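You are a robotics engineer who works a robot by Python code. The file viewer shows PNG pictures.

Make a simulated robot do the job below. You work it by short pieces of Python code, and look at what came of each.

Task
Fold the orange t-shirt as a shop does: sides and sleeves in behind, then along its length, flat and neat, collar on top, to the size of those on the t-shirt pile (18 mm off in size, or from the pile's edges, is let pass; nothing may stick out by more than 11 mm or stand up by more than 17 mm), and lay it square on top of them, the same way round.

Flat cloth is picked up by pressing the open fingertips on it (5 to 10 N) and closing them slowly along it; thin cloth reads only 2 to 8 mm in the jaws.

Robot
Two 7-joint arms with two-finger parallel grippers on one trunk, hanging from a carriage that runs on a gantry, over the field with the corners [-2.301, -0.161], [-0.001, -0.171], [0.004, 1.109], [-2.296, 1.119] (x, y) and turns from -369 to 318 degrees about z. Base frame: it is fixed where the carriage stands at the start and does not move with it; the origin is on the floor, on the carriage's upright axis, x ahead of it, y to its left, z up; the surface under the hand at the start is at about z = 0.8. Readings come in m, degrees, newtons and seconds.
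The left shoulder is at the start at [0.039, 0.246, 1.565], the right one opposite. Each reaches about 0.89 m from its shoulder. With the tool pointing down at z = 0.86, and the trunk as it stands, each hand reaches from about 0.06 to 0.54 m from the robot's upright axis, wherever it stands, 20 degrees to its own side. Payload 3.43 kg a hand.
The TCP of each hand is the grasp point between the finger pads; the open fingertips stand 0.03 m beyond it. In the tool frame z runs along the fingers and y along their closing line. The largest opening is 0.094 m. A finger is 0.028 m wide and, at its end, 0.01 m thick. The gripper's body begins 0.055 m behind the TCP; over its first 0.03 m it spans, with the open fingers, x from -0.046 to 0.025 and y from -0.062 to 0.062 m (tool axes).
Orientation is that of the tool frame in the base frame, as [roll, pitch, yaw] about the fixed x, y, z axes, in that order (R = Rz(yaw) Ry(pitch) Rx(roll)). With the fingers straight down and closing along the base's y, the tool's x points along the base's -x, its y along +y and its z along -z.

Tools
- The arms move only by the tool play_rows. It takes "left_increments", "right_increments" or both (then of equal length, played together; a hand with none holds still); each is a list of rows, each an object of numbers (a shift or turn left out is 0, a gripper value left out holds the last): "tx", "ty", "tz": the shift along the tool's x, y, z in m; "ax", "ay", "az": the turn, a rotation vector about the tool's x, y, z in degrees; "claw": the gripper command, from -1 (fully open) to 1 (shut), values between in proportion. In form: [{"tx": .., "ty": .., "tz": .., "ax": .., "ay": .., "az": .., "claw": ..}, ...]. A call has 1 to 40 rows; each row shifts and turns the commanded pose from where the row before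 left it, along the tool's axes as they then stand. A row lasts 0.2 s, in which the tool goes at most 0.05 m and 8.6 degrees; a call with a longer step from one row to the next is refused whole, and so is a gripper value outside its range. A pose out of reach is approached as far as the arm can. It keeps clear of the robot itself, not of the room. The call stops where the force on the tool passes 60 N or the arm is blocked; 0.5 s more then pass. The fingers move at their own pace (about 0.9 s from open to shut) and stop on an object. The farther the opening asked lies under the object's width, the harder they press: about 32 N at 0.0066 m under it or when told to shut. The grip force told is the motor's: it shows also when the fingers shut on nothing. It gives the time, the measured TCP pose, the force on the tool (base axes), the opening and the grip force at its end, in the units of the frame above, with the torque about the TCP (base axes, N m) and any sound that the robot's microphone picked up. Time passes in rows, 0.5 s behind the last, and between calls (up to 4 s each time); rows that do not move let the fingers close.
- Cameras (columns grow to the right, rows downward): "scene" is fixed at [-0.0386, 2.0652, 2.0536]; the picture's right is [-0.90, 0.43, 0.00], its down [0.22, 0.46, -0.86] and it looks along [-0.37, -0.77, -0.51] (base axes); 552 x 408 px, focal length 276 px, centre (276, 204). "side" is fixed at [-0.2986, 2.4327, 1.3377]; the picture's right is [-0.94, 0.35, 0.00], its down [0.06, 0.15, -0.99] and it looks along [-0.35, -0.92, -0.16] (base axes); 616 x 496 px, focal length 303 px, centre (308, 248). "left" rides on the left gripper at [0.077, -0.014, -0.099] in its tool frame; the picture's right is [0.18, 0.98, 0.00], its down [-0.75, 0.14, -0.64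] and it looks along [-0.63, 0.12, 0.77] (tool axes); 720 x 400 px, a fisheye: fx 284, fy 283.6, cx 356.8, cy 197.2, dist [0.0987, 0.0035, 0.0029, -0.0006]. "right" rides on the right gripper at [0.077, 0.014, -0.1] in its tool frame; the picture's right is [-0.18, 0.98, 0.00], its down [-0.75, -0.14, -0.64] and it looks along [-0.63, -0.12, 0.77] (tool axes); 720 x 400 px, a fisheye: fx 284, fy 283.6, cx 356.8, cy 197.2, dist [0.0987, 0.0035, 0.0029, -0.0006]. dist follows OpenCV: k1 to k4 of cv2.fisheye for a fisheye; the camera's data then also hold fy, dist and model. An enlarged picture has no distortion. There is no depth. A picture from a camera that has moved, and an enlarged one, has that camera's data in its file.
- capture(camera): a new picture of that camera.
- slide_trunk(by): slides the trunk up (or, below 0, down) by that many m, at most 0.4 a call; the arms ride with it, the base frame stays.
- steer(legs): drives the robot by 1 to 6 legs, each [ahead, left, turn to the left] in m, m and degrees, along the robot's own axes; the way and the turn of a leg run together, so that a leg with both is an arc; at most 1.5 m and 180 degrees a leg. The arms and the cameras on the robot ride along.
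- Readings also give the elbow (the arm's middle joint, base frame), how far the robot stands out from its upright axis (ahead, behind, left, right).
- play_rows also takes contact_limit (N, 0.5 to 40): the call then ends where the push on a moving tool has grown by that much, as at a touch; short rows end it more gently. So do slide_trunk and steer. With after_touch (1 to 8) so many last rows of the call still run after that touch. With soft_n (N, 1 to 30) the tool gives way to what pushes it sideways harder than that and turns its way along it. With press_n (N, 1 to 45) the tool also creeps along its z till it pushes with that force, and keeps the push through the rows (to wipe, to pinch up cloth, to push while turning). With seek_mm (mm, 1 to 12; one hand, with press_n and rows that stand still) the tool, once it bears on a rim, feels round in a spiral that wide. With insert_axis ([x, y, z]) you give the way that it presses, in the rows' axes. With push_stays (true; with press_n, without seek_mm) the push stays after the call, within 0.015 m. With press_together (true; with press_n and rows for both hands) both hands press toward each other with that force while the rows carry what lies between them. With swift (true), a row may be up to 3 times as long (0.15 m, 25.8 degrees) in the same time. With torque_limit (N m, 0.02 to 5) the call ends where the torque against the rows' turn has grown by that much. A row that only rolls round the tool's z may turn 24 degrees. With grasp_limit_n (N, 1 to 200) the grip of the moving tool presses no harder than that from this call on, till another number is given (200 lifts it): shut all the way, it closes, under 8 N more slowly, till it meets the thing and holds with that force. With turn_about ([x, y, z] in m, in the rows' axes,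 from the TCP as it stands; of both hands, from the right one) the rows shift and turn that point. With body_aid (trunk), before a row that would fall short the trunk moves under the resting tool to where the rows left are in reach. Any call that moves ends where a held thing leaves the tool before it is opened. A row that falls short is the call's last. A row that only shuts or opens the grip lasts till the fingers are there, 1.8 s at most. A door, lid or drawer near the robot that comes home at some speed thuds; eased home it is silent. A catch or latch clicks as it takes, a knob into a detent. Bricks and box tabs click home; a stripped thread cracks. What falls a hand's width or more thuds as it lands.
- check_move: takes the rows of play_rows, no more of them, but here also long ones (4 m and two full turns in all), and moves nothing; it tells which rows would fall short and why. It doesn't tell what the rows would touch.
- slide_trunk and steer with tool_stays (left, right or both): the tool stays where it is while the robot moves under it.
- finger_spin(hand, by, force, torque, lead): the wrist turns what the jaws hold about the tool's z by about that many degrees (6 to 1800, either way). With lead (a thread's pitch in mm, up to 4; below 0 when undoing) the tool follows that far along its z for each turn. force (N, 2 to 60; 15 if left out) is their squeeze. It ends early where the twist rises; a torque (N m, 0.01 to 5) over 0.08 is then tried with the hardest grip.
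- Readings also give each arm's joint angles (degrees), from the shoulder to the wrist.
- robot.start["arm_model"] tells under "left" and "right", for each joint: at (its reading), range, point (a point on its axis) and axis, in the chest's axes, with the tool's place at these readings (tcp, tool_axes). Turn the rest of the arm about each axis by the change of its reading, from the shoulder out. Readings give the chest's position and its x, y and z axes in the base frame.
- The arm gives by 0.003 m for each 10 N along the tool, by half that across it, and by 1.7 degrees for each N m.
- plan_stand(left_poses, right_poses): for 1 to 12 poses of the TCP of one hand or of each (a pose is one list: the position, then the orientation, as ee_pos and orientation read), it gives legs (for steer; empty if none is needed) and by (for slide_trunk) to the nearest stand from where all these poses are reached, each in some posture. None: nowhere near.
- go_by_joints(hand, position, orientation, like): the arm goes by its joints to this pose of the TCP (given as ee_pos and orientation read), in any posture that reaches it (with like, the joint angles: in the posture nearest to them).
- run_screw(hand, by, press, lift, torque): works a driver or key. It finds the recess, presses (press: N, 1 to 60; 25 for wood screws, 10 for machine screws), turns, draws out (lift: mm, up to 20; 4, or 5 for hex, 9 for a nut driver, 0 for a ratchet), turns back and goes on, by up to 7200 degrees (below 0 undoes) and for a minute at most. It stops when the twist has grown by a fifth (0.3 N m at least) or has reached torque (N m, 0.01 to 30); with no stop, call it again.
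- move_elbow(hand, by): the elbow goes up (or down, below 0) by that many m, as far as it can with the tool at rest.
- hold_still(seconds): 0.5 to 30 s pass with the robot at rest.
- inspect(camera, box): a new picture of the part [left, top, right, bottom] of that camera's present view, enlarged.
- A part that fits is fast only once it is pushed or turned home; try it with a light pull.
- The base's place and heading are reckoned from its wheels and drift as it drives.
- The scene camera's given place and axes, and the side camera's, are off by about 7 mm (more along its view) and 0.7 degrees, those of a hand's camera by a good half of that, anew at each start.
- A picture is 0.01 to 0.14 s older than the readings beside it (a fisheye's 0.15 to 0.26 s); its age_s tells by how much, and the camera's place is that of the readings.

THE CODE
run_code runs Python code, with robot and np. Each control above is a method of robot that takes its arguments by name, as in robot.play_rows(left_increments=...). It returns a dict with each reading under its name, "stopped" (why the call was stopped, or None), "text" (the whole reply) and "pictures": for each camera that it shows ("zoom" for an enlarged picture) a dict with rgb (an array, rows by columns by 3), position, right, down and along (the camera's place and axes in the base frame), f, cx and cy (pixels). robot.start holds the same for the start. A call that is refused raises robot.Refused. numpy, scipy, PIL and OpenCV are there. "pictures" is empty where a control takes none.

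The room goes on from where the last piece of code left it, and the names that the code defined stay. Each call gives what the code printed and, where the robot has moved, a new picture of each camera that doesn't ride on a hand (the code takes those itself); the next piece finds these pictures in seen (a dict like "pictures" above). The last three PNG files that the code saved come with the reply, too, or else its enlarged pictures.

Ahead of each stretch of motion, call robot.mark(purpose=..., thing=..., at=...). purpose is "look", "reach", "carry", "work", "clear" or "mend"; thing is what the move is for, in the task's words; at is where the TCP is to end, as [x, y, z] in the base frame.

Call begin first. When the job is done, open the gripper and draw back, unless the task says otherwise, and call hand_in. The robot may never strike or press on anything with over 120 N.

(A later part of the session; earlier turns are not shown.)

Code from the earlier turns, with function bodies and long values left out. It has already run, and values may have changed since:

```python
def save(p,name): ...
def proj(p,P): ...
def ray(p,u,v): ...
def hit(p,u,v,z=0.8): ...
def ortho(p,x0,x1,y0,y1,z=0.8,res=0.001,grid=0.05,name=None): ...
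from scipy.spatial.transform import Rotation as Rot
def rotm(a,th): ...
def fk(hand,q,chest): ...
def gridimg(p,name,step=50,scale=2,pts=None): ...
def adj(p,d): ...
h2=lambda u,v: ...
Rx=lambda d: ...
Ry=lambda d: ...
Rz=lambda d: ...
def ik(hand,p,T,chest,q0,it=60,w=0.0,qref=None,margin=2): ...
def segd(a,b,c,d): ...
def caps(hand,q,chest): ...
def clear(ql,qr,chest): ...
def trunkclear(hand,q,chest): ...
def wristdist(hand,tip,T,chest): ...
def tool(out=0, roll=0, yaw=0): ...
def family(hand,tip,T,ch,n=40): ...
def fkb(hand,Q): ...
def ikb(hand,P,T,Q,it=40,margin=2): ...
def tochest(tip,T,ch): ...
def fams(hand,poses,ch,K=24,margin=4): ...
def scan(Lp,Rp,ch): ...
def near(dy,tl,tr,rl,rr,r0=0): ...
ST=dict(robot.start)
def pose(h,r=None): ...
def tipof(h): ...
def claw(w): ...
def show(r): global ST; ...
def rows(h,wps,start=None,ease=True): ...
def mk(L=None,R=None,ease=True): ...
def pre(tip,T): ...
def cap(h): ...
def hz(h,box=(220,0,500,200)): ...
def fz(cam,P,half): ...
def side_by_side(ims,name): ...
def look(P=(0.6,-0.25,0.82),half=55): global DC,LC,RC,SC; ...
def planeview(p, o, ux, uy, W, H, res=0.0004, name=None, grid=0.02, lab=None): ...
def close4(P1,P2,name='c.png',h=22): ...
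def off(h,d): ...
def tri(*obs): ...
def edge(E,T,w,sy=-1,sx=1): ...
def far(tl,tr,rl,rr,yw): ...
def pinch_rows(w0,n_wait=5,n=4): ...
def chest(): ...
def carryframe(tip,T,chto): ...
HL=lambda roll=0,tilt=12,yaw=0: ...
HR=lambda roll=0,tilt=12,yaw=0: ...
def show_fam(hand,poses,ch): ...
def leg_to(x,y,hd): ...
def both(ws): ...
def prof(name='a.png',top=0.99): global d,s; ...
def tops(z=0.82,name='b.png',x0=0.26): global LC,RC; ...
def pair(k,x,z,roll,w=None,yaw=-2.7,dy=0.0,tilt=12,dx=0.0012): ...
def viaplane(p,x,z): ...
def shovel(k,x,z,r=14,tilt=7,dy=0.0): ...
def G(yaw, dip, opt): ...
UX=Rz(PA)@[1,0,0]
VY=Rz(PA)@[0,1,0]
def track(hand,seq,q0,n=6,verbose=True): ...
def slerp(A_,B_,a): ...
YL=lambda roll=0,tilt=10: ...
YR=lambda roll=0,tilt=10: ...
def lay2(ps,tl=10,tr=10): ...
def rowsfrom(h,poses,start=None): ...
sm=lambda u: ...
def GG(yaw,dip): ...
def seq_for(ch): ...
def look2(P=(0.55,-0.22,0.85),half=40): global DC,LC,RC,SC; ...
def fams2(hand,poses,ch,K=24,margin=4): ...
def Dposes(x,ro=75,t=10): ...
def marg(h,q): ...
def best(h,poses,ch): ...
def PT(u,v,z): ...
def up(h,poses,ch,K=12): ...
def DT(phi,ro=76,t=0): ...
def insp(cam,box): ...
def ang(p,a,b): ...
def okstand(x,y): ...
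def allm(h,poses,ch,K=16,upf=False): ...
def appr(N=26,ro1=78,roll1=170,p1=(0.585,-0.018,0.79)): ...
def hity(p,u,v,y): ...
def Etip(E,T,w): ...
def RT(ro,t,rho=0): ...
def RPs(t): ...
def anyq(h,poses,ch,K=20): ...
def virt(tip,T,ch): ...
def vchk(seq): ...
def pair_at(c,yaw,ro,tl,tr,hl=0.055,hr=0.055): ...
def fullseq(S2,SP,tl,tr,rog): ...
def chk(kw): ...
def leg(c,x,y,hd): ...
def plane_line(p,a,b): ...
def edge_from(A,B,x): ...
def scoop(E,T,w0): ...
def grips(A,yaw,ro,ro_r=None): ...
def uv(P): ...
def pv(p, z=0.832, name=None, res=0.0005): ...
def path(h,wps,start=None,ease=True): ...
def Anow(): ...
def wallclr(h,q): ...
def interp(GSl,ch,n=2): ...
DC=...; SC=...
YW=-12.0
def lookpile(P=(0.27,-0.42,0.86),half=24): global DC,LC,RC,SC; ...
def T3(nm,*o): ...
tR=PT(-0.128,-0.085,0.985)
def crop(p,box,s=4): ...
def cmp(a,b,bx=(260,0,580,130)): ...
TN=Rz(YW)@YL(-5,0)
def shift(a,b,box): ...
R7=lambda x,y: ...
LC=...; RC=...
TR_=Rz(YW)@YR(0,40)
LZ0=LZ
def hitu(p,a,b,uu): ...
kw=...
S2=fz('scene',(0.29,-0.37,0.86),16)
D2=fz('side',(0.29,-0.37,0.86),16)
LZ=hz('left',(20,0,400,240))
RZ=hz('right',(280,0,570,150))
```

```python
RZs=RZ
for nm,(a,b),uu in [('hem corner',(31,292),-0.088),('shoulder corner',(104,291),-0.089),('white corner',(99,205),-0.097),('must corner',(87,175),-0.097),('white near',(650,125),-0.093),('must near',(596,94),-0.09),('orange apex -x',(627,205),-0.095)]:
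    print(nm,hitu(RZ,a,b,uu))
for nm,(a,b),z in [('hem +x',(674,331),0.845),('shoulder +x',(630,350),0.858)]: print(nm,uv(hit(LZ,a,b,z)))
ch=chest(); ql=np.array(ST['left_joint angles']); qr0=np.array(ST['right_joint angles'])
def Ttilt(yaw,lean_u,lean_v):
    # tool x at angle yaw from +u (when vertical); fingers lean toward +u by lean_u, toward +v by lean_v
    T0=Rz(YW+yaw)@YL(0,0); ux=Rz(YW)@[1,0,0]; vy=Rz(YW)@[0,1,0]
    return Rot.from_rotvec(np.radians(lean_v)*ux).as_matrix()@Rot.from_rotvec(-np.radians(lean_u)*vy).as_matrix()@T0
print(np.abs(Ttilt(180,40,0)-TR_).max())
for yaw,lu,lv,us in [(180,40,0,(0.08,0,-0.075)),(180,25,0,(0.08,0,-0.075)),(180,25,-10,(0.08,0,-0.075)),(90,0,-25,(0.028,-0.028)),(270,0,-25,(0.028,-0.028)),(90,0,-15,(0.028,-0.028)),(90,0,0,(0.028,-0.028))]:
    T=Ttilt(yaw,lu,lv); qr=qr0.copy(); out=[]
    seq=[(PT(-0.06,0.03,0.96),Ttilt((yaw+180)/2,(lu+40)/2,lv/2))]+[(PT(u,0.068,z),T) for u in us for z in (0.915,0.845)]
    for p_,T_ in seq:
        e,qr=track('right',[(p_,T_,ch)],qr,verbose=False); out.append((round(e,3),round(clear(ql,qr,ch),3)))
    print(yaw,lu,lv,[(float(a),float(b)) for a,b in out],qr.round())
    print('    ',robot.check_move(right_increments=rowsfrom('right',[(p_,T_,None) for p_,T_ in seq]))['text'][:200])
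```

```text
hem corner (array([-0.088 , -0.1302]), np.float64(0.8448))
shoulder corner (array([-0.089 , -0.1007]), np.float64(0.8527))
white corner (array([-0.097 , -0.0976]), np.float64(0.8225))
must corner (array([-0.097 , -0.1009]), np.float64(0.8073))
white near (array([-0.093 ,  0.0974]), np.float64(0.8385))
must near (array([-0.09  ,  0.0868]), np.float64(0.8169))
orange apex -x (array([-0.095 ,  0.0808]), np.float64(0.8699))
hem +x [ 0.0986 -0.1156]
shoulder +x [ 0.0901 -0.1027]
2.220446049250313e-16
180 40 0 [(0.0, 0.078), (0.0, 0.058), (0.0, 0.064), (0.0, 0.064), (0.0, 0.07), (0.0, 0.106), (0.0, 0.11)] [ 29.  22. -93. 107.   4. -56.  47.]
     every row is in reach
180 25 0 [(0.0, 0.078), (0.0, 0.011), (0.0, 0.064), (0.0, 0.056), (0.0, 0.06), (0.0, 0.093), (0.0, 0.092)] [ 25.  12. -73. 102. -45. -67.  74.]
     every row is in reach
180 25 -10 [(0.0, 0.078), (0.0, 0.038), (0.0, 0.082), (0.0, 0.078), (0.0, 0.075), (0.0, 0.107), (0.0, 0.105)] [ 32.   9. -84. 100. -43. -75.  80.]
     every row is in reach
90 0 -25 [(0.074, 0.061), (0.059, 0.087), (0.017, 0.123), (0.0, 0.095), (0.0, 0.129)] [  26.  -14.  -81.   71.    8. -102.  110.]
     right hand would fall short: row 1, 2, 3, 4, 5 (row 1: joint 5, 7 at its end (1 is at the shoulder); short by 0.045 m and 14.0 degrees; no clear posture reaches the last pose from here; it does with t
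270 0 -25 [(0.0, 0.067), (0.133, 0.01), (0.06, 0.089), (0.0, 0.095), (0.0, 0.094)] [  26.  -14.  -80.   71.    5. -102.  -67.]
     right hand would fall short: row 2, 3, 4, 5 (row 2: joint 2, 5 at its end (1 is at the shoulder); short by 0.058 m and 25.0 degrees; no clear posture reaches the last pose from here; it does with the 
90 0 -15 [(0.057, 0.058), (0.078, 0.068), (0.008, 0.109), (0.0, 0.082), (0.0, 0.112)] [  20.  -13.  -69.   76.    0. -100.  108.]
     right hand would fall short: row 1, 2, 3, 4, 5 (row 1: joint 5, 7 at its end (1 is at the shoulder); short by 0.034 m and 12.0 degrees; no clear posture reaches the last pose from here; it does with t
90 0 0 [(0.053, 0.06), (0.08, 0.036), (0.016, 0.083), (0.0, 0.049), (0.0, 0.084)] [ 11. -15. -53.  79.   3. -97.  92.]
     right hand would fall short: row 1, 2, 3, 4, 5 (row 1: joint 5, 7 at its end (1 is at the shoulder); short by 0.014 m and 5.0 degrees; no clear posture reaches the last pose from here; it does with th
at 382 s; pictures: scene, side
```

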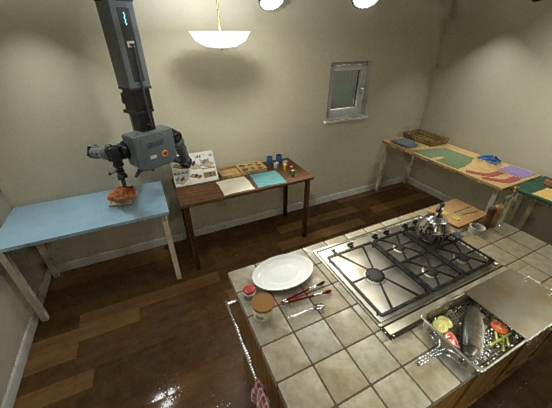

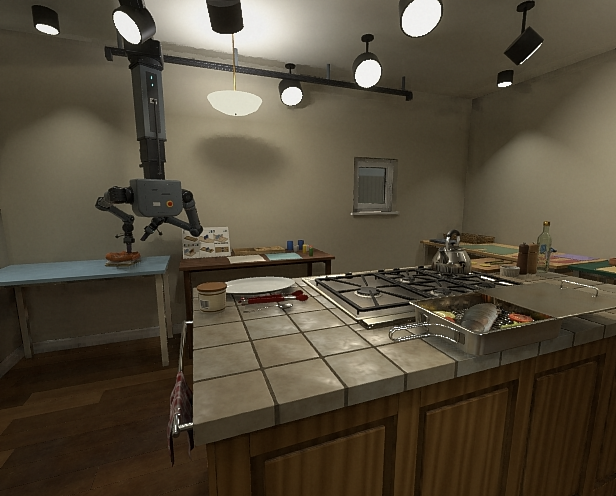

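```python
TQ=Ttilt(180,36,0)
kw=mk([(12,PT(0.002,-0.127,0.856),TN,None),(25,PT(0.002,-0.127,0.856),TN,None)],
      [(7,PT(-0.05,0.025,0.965),TR_,0.016),(15,PT(0.086,0.056,0.915),TQ,0.016),(23,PT(0.088,0.066,0.848),TQ,0.016),(25,PT(0.088,0.066,0.847),TQ,0.016)])
if chk(kw):
    robot.mark(purpose='work',thing="orange t-shirt's fold, pressed flat",at=[float(x) for x in PT(0.088,0.066,0.847)-0.03*TQ[:,2]])
    r=robot.play_rows(**kw); show(r)
    lookpile(half=22)
```

```text
left_increments 25 max step 0.0017 0.05
right_increments 25 max step 0.0244 0.73
every row is in reach
t 386.9 stopped: None
left tip [ 0.2396 -0.5568  0.8562] z [ 0.02  0.08 -1.  ] y [-0.21 -0.97 -0.09] F [0.4, 1.6, 0.1] w 0.0021 g 19.6 q [80, 3, -116, 64, -66, 4, 22] el [0.339, -0.353, 1.287]
right tip [ 0.3659 -0.3872  0.8482] z [ 0.58 -0.12 -0.81] y [0.21 0.98 0.  ] F [2.3, -1.0, 1.9] w 0.0161 g 0.0 q [31, -4, -75, 75, -18, -52, 50] el [-0.111, -0.427, 1.077]
base [-0.0469, -0.1389, -61.3] [-0.047, -0.1393, 1.3599]
["left joints allow a turn about the tool's z of: [210.0, -160.0]", "right joints allow a turn about the tool's z of: [50.0, -310.0]", 'stops so far: 1']
at 387 s; pictures: scene, side, s.png, h.png
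```

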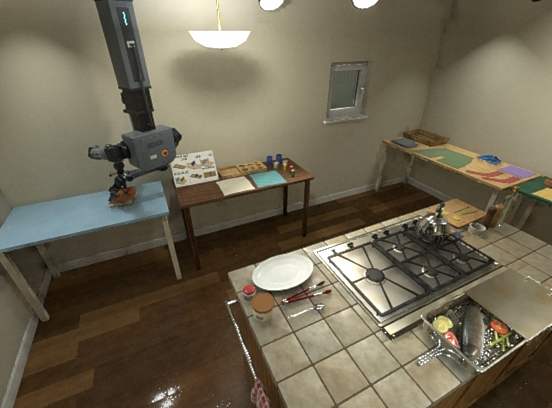

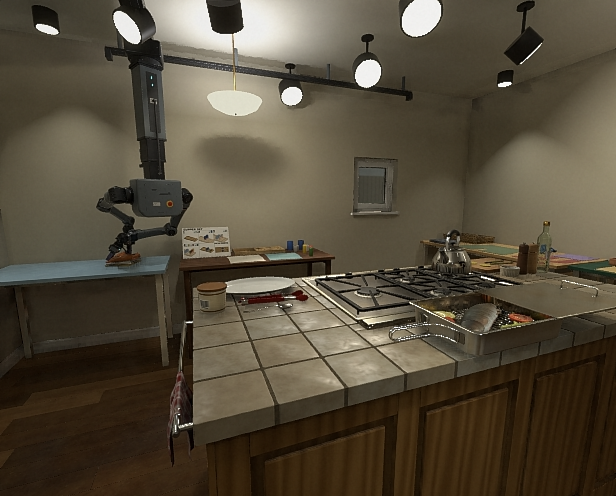

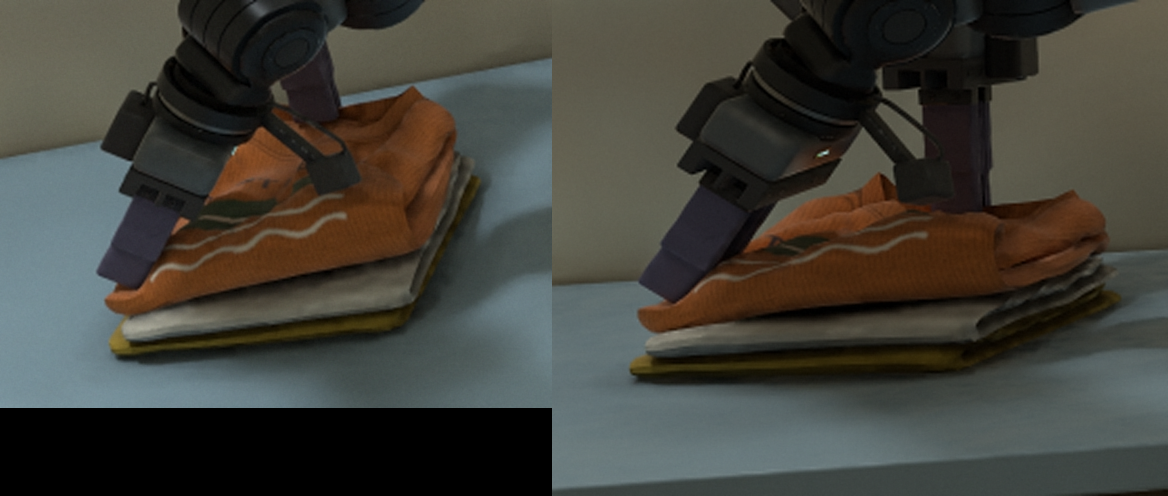

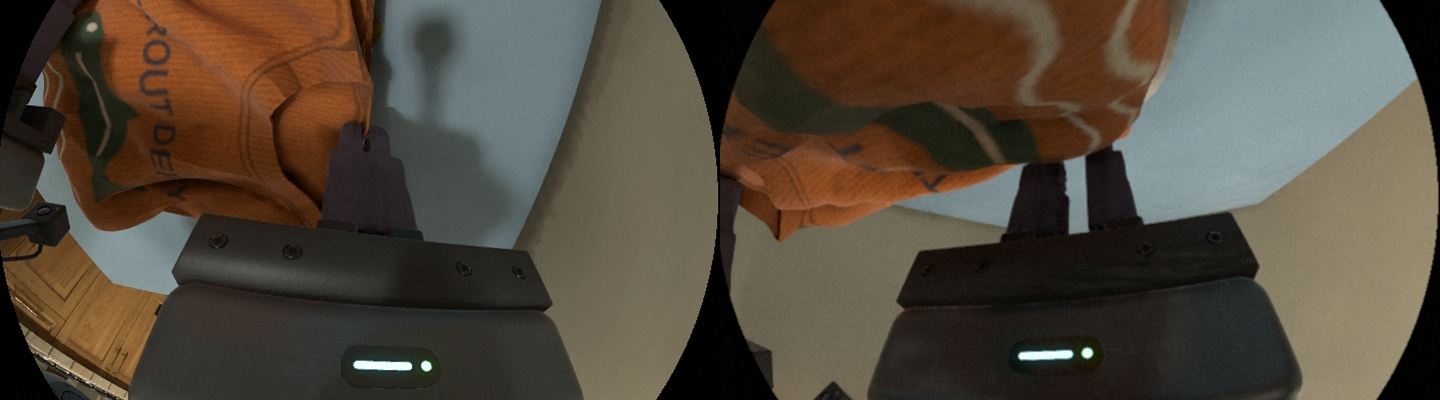

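```python
wp=[(3,PT(0.082,0.066,0.885),TQ,0.016),(6,PT(0.035,0.063,0.903),TQ,0.016),(8,PT(0.014,0.064,0.885),TQ,0.016),(12,PT(0.012,0.068,0.847),TQ,0.016),(14,PT(0.012,0.068,0.846),TQ,0.016),
    (17,PT(0.005,0.068,0.885),TQ,0.016),(20,PT(-0.045,0.064,0.903),TQ,0.016),(22,PT(-0.068,0.064,0.888),TQ,0.016),(26,PT(-0.070,0.070,0.847),TQ,0.016),(28,PT(-0.070,0.070,0.846),TQ,0.016),(34,PT(-0.10,0.06,0.935),TQ,0.016)]
kw=mk(None,wp)
if chk(kw):
    robot.mark(purpose='work',thing="orange t-shirt's fold, pressed flat",at=[float(x) for x in wp[-2][1]-0.03*TQ[:,2]])
    r=robot.play_rows(**kw); show(r)
    lookpile(half=22)
```

```text
right_increments 34 max step 0.0216 0.17
every row is in reach
t 394.4 stopped: None
left tip [ 0.2394 -0.5564  0.8561] z [ 0.02  0.08 -1.  ] y [-0.21 -0.97 -0.09] F [-0.2, 1.3, -0.7] w 0.0021 g 20.1 q [80, 3, -116, 63, -66, 4, 22] el [0.339, -0.353, 1.287]
right tip [ 0.1806 -0.3503  0.9354] z [ 0.57 -0.12 -0.81] y [ 0.21  0.98 -0.  ] F [3.1, -1.6, -1.6] w 0.0161 g 0.0 q [16, 21, -67, 122, -31, -73, 57] el [-0.277, -0.427, 1.0501]
base [-0.0469, -0.1389, -61.3] [-0.0472, -0.139, 1.3603]
["right joints allow a turn about the tool's z of: [200.0, -340.0]", 'stops so far: 1']
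at 394 s; pictures: scene, side, s.png, h.png
```

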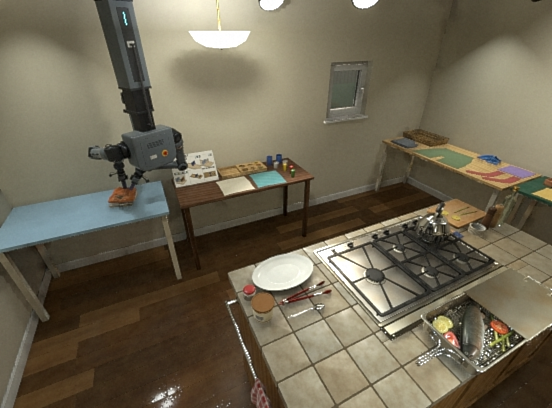

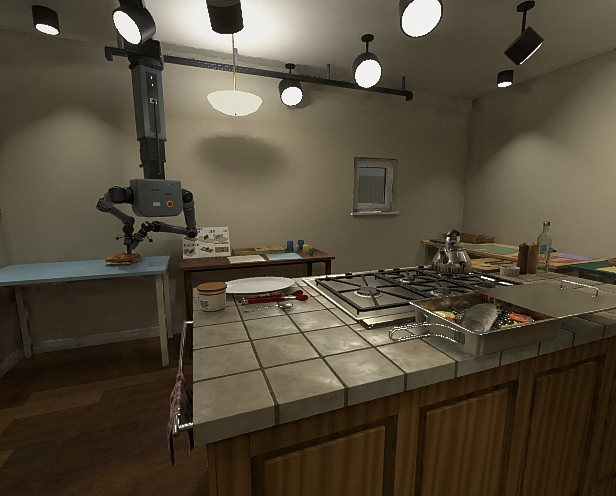

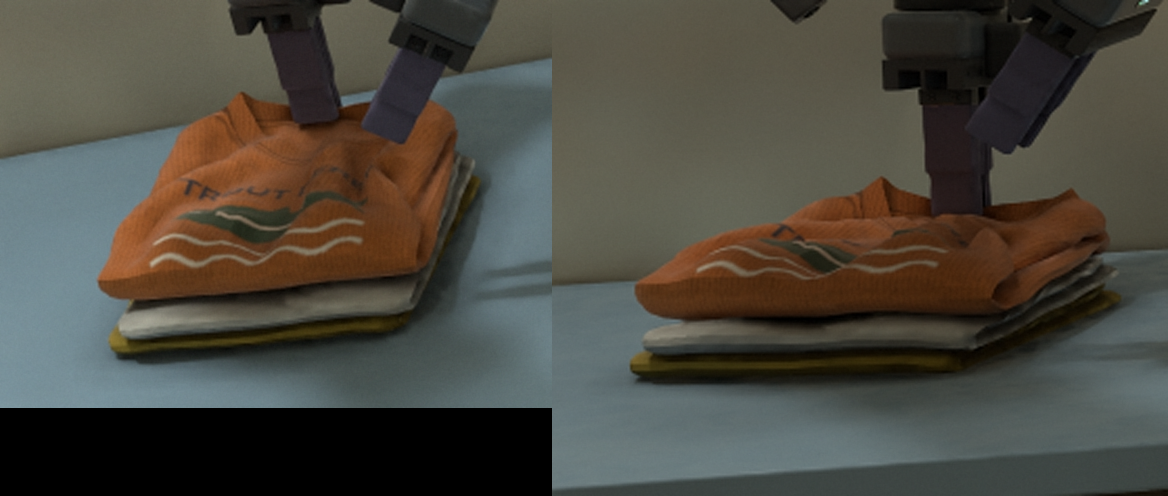

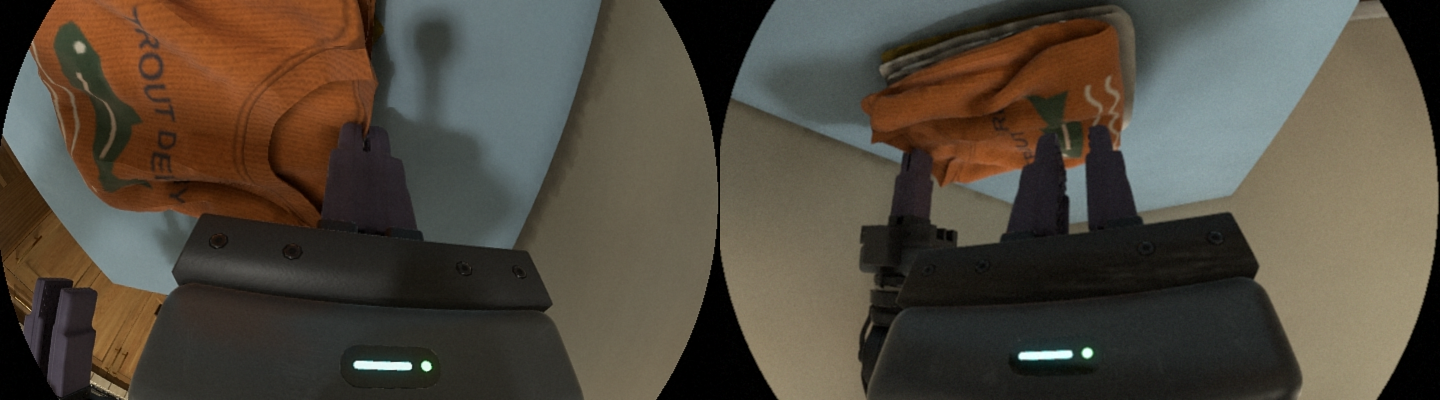

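```python
LZ=hz('left',(20,0,400,240)); RZ=hz('right',(130,0,440,200))
side_by_side([LZ['rgb'],RZ['rgb']],'z.png')
def pv2(p,z,name=None):
    return planeview(p,PT(0.16,-0.18,z),-np.array(UX),np.array(VY),0.32,0.36,res=0.0005,grid=0.02,lab=True)
side_by_side([pv2(LC,0.86),pv2(RC,0.86)],'p.png')
T3('eye',(LC,79,47),(SC,194,216))
for nm,s,d in [('wave1 +x',(153,243),(704-552,257)),('wave1 -x',(362,223),(943-552,251)),('wave2 -x',(361,240),(937-552,264)),('wave2 +x',(151,266),(698-552,271)),('neck +x',(242,92),(882-552,177)),('+x corner',(99,282),(636-552,288))]:
    T3(nm,(SC,*s),(DC,*d))
T3('wave2 -x',(SC,361,240),(RC,1107-720,76)); T3('wave1 -x',(SC,362,223),(RC,1089-720,85))
```

```text
eye uv [0.0442 0.0325] z 0.8655 [[-0.2, -0.4], [8.0, -1.3]]
wave1 +x uv [0.0667 0.0705] z 0.8669 [[-1.8, 0.7], [2.4, -0.7]]
wave1 -x uv [-0.0673  0.0733] z 0.8673 [[-0.1, -0.2], [0.0, -0.1]]
wave2 -x uv [-0.0685  0.0871] z 0.8618 [[0.6, -0.5], [-1.1, 0.2]]
wave2 +x uv [0.0624 0.0929] z 0.862 [[0.7, -0.6], [-1.2, 0.3]]
neck +x uv [ 0.0505 -0.1271] z 0.8806 [[0.3, -0.3], [-0.6, 0.1]]
+x corner uv [0.0988 0.0892] z 0.852 [[0.2, -0.3], [-0.4, 0.1]]
wave2 -x uv [-0.0666  0.0863] z 0.8629 [[-2.5, -2.2], [0.0, -0.1]]
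wave1 -x uv [-0.0662  0.0723] z 0.8681 [[-1.8, -1.7], [0.0, -0.1]]
at 394 s; pictures: z.png, p.png
```

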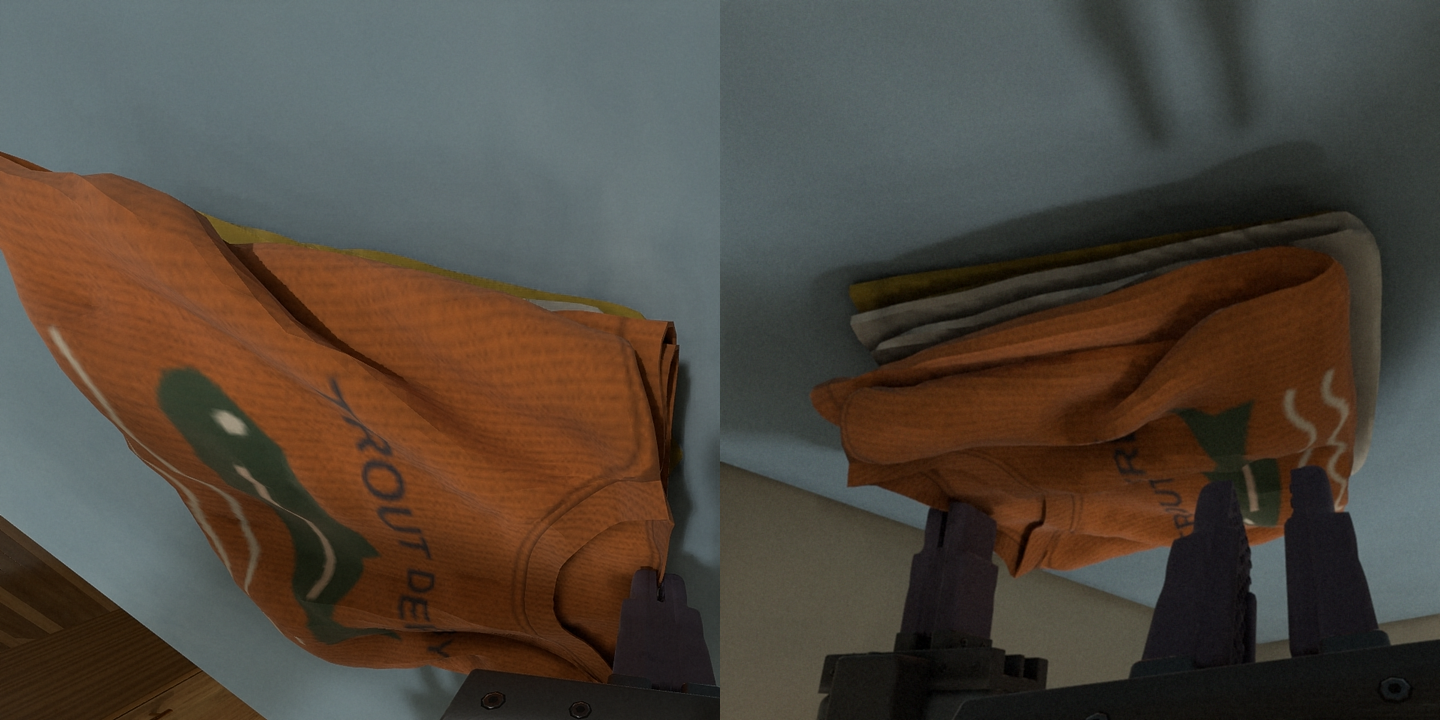

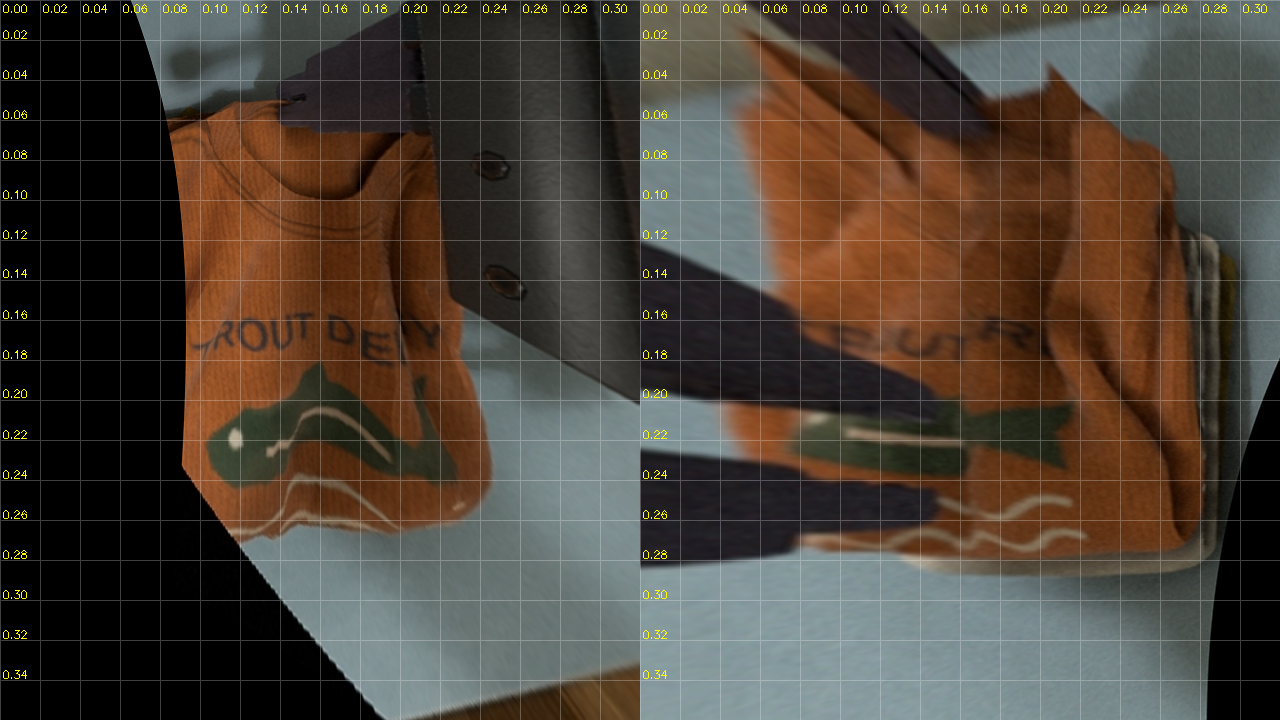

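```python
TV=Rz(YW)@YL(0,0)
kw=mk([(4,PT(0.002,-0.127,0.856),TN,0.022),(8,PT(0.003,-0.138,0.888),TN,0.022),(12,PT(0.04,-0.105,0.915),TV,0.022),(17,PT(0.078,-0.05,0.912),TV,0.022)],
      [(7,PT(-0.10,0.05,0.935),TQ,0.016),(17,PT(-0.078,-0.04,0.915),TQ,0.016)])
if chk(kw):
    robot.mark(purpose='reach',thing="orange t-shirt's shoulders, to smooth the sides",at=[float(x) for x in PT(0.078,-0.05,0.942)])
    r=robot.play_rows(**kw); show(r)
    lookpile(half=22)
    LZ=hz('left',(120,0,520,240)); RZ=hz('right',(220,0,600,200))
    side_by_side([LZ['rgb'],RZ['rgb']],'z.png')
```

```text
left_increments 17 max step 0.0183 1.72
right_increments 17 max step 0.0125 0.06
every row is in reach
t 398.7 stopped: None
left tip [ 0.3306 -0.4973  0.9119] z [ 0.  0. -1.] y [-0.2  -0.98 -0.01] F [-0.8, 0.6, 0.7] w 0.0221 g 0.1 q [87, 27, -114, 89, -65, -2, 22] el [0.45, -0.272, 1.334]
right tip [ 0.1807 -0.4542  0.9149] z [ 0.57 -0.12 -0.81] y [ 0.21  0.98 -0.  ] F [3.2, -1.8, 0.2] w 0.0161 g 0.0 q [16, 22, -51, 114, -45, -60, 57] el [-0.287, -0.435, 1.058]
base [-0.0469, -0.1389, -61.3] [-0.047, -0.1392, 1.363]
["left joints allow a turn about the tool's z of: [210.0, -160.0]", "right joints allow a turn about the tool's z of: [140.0, -300.0]", 'stops so far: 1']
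at 399 s; pictures: scene, side, s.png, h.png, z.png
```

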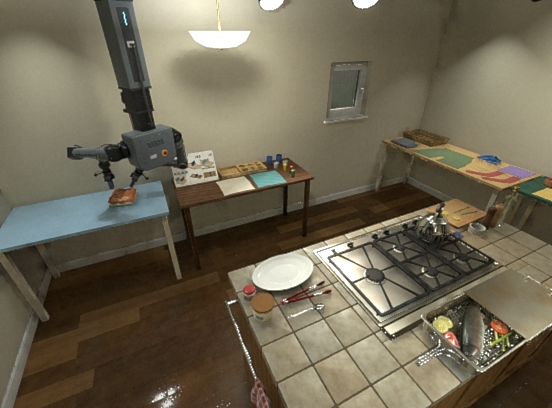

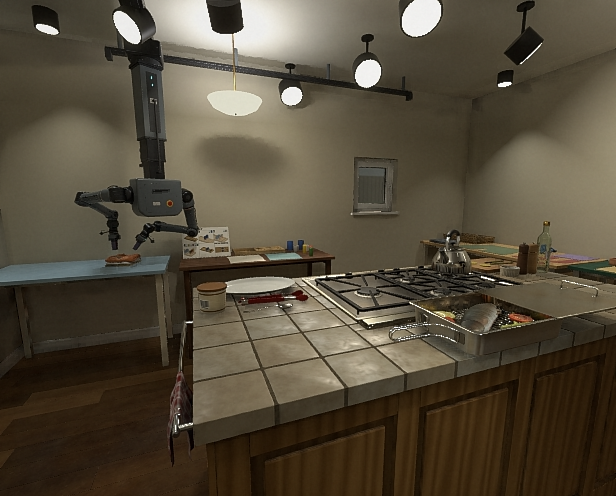

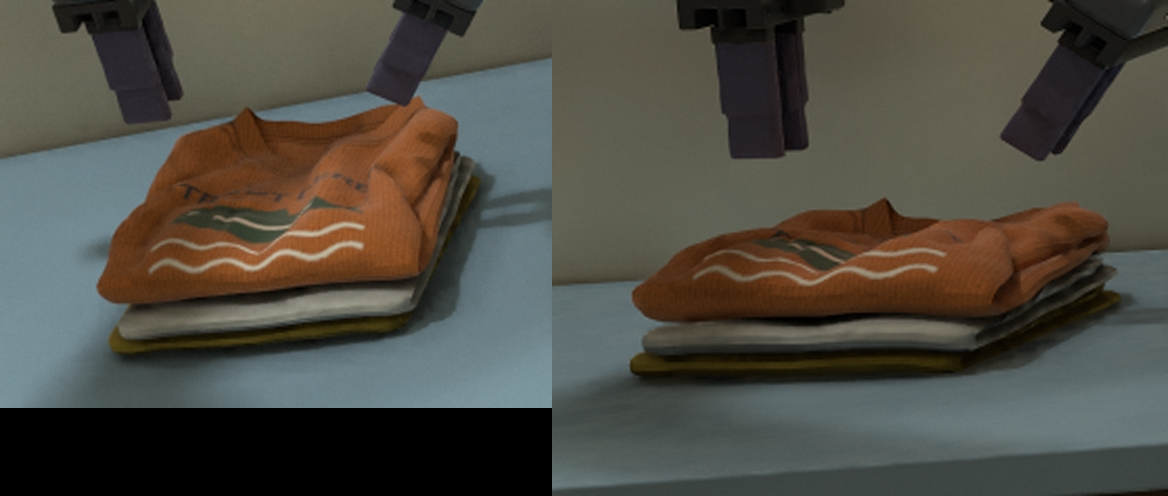

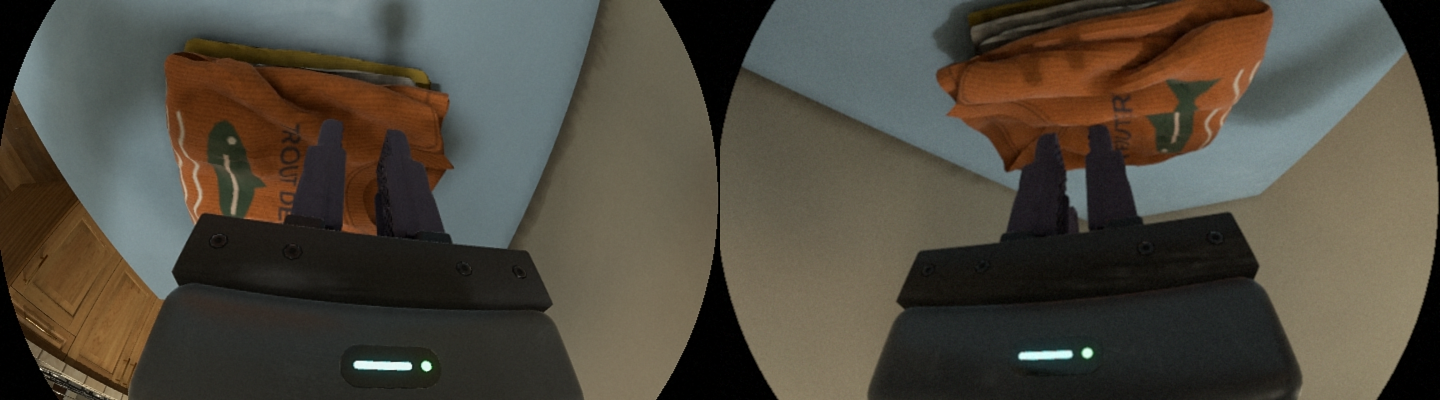

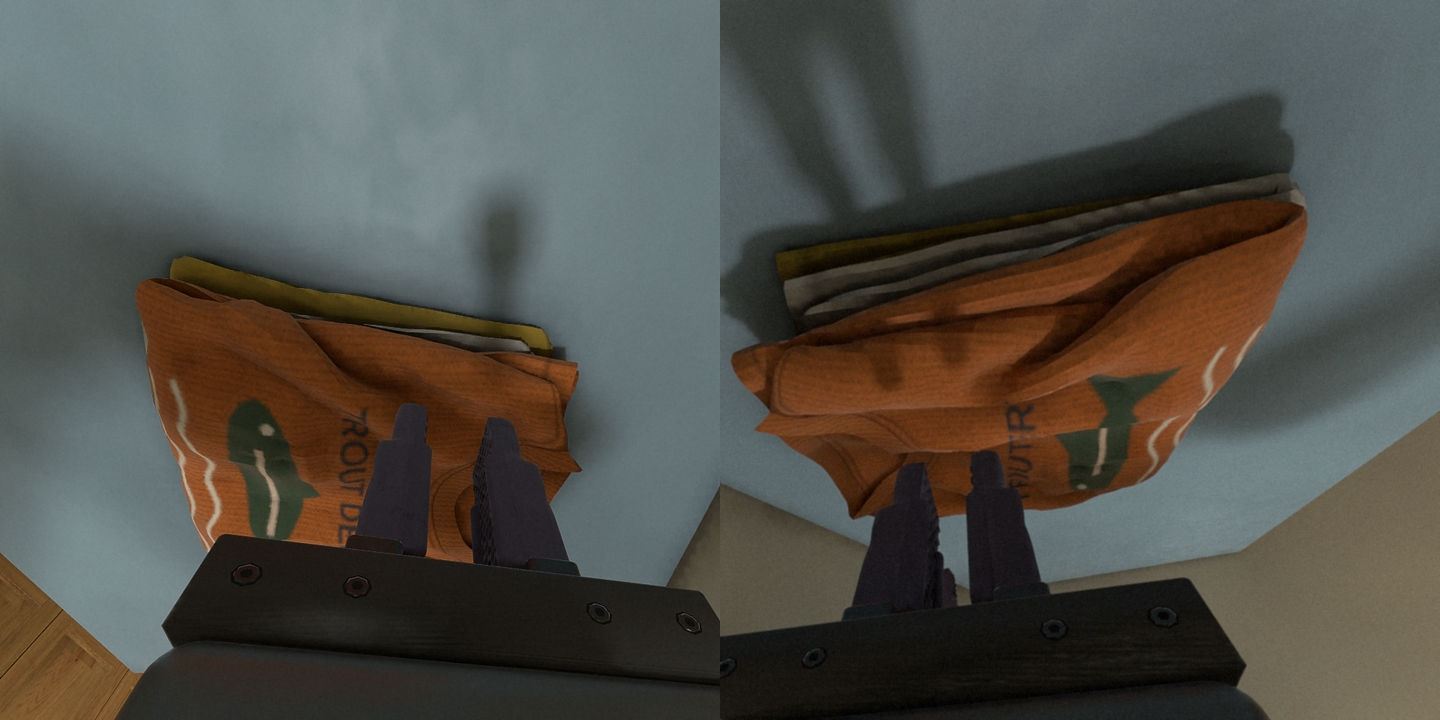

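```python
print('L cam',uv(LZ['position']),LZ['position'][2],'R cam',uv(RZ['position']),RZ['position'][2])
T3('neck +x',(LZ,582,471),R7(851,517))
T3('eye',(LZ,266,430),R7(1082,487))
T3('neck +x fixed',(LZ,582,471),(SC,248,107))
T3('neck -x',R7(756,431),(SC,417,97))
T3('pleat -x top',R7(1040,392),(SC,378,168))
T3('tail top',R7(1087,378),(SC,322,199))
for nm,s,d in [('wave1 +x',(151,247),(701-552,262)),('wave1 -x',(361,226),(943-552,254)),('wave2 -x',(361,244),(936-552,268)),('wave2 +x',(150,272),(694-552,277)),('+x corner',(97,288),(633-552,293)),('pleat -x',(378,168),(992-552,226))]:
    T3(nm,(SC,*s),(DC,*d))
for nm,p,(a,b),z in [('hem +x',LZ,(578,363),0.843),('shoulder +x',LZ,(553,385),0.853),('fold +x',LZ,(137,290),0.847),('edge +x mid',LZ,(400,336),0.85),('pleat +x edge',LZ,(290,315),0.86),('must far +x',LZ,(543,328),0.806),('must near +x',LZ,(172,262),0.808),('white far +x',LZ,(528,342),0.824)]:
    print(nm,uv(hit(p,a,b,z)))
for nm,(a,b),uu in [('hem corner',(13,356),-0.088),('shoulder corner',(62,352),-0.089),('white corner',(65,282),-0.097),('must corner',(57,254),-0.097),('white near',(585,195),-0.093),('orange apex -x',(587,215),-0.10)]:
    print(nm,hitu(RZ,a,b,uu))
side_by_side([pv2(LC,0.858),pv2(RC,0.858)],'p.png')
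```

```text
L cam [ 0.1553 -0.0351] 1.0419 R cam [-0.2166 -0.0269] 0.9751
neck +x uv [ 0.0535 -0.1312] z 0.8648 [[0.2, 0.1], [0.2, -0.1]]
eye uv [0.0487 0.0348] z 0.8711 [[0.0, 0.0], [0.0, 0.0]]
neck +x fixed uv [ 0.0532 -0.1314] z 0.8644 [[0.0, 0.1], [-1.6, 2.0]]
neck -x uv [-0.0616 -0.1312] z 0.8617 [[0.1, -0.1], [-1.1, -1.4]]
pleat -x top uv [-0.0642 -0.0006] z 0.8704 [[0.0, 0.1], [0.8, 0.7]]
tail top uv [-0.0398  0.0264] z 0.8514 [[-0.2, 1.8], [18.4, 15.4]]
wave1 +x uv [0.069 0.07 ] z 0.8638 [[-1.8, 0.7], [2.4, -0.7]]
wave1 -x uv [-0.0665  0.0733] z 0.8653 [[0.5, -0.5], [-1.0, 0.2]]
wave2 -x uv [-0.0683  0.0888] z 0.8596 [[0.7, -0.6], [-1.2, 0.3]]
wave2 +x uv [0.0633 0.0959] z 0.859 [[0.4, -0.5], [-0.8, 0.2]]
+x corner uv [0.0995 0.0925] z 0.8495 [[0.7, -0.6], [-1.2, 0.3]]
pleat -x uv [-0.0618 -0.0085] z 0.8674 [[0.7, -0.6], [-1.2, 0.3]]
hem +x [ 0.1022 -0.1133]
shoulder +x [ 0.0922 -0.1016]
fold +x [0.0943 0.0947]
edge +x mid [ 0.0992 -0.0234]
pleat +x edge [0.1012 0.0238]
must far +x [ 0.1068 -0.1002]
must near +x [0.0994 0.0989]
white far +x [ 0.1022 -0.0898]
hem corner (array([-0.088 , -0.1244]), np.float64(0.8437))
shoulder corner (array([-0.089 , -0.1021]), np.float64(0.8478))
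white corner (array([-0.097 , -0.0961]), np.float64(0.8226))
must corner (array([-0.097 , -0.0996]), np.float64(0.8071))
white near (array([-0.093 ,  0.0958]), np.float64(0.8316))
orange apex -x (array([-0.1  ,  0.087]), np.float64(0.848))
at 399 s; pictures: p.png
```

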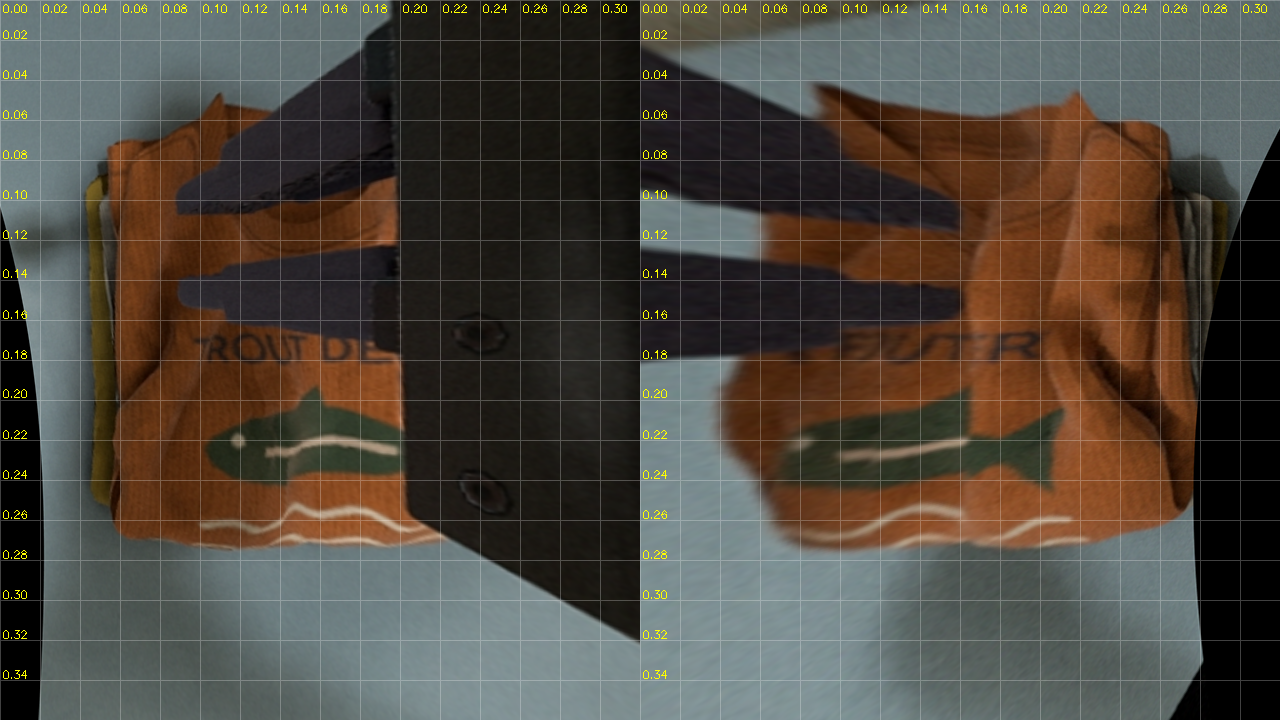

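```python
B4=dict(L=LC,R=RC,S=SC,D=DC)
kw=mk([(7,PT(0.080,-0.050,0.844),TV,0.022),(8,PT(0.080,-0.050,0.843),TV,0.022),(15,PT(0.084,-0.068,0.843),TV,0.022)],
      [(7,PT(-0.068,-0.050,0.850),TQ,0.016),(8,PT(-0.068,-0.050,0.849),TQ,0.016),(15,PT(-0.073,-0.070,0.848),TQ,0.016)])
if chk(kw):
    robot.mark(purpose='work',thing="orange t-shirt's sides, smoothed toward the shoulders",at=[float(x) for x in PT(0.084,-0.068,0.873)])
    r=robot.play_rows(**kw); show(r)
    lookpile(half=22)
    LZ=hz('left',(120,0,520,240)); RZ=hz('right',(220,0,600,200))
    side_by_side([LZ['rgb'],RZ['rgb']],'z.png')
```

```text
left_increments 15 max step 0.0128 0.08
right_increments 15 max step 0.0125 0.04
every row is in reach
t 402.4 stopped: None
left tip [ 0.3308 -0.5173  0.8439] z [-0. -0. -1.] y [-0.21 -0.98  0.  ] F [-0.8, 1.8, 0.1] w 0.0221 g 0.1 q [79, 21, -116, 75, -59, -2, 15] el [0.423, -0.292, 1.29]
right tip [ 0.1778 -0.4846  0.8478] z [ 0.58 -0.13 -0.81] y [ 0.21  0.98 -0.  ] F [5.6, -2.9, 1.1] w 0.0159 g 0.1 q [17, 26, -57, 104, -29, -49, 45] el [-0.302, -0.446, 1.065]
base [-0.0469, -0.1389, -61.3] [-0.0471, -0.1393, 1.363]
["left joints allow a turn about the tool's z of: [200.0, -170.0]", "right joints allow a turn about the tool's z of: [140.0, -290.0]", 'stops so far: 1']
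at 403 s; pictures: scene, side, s.png, h.png, z.png
```

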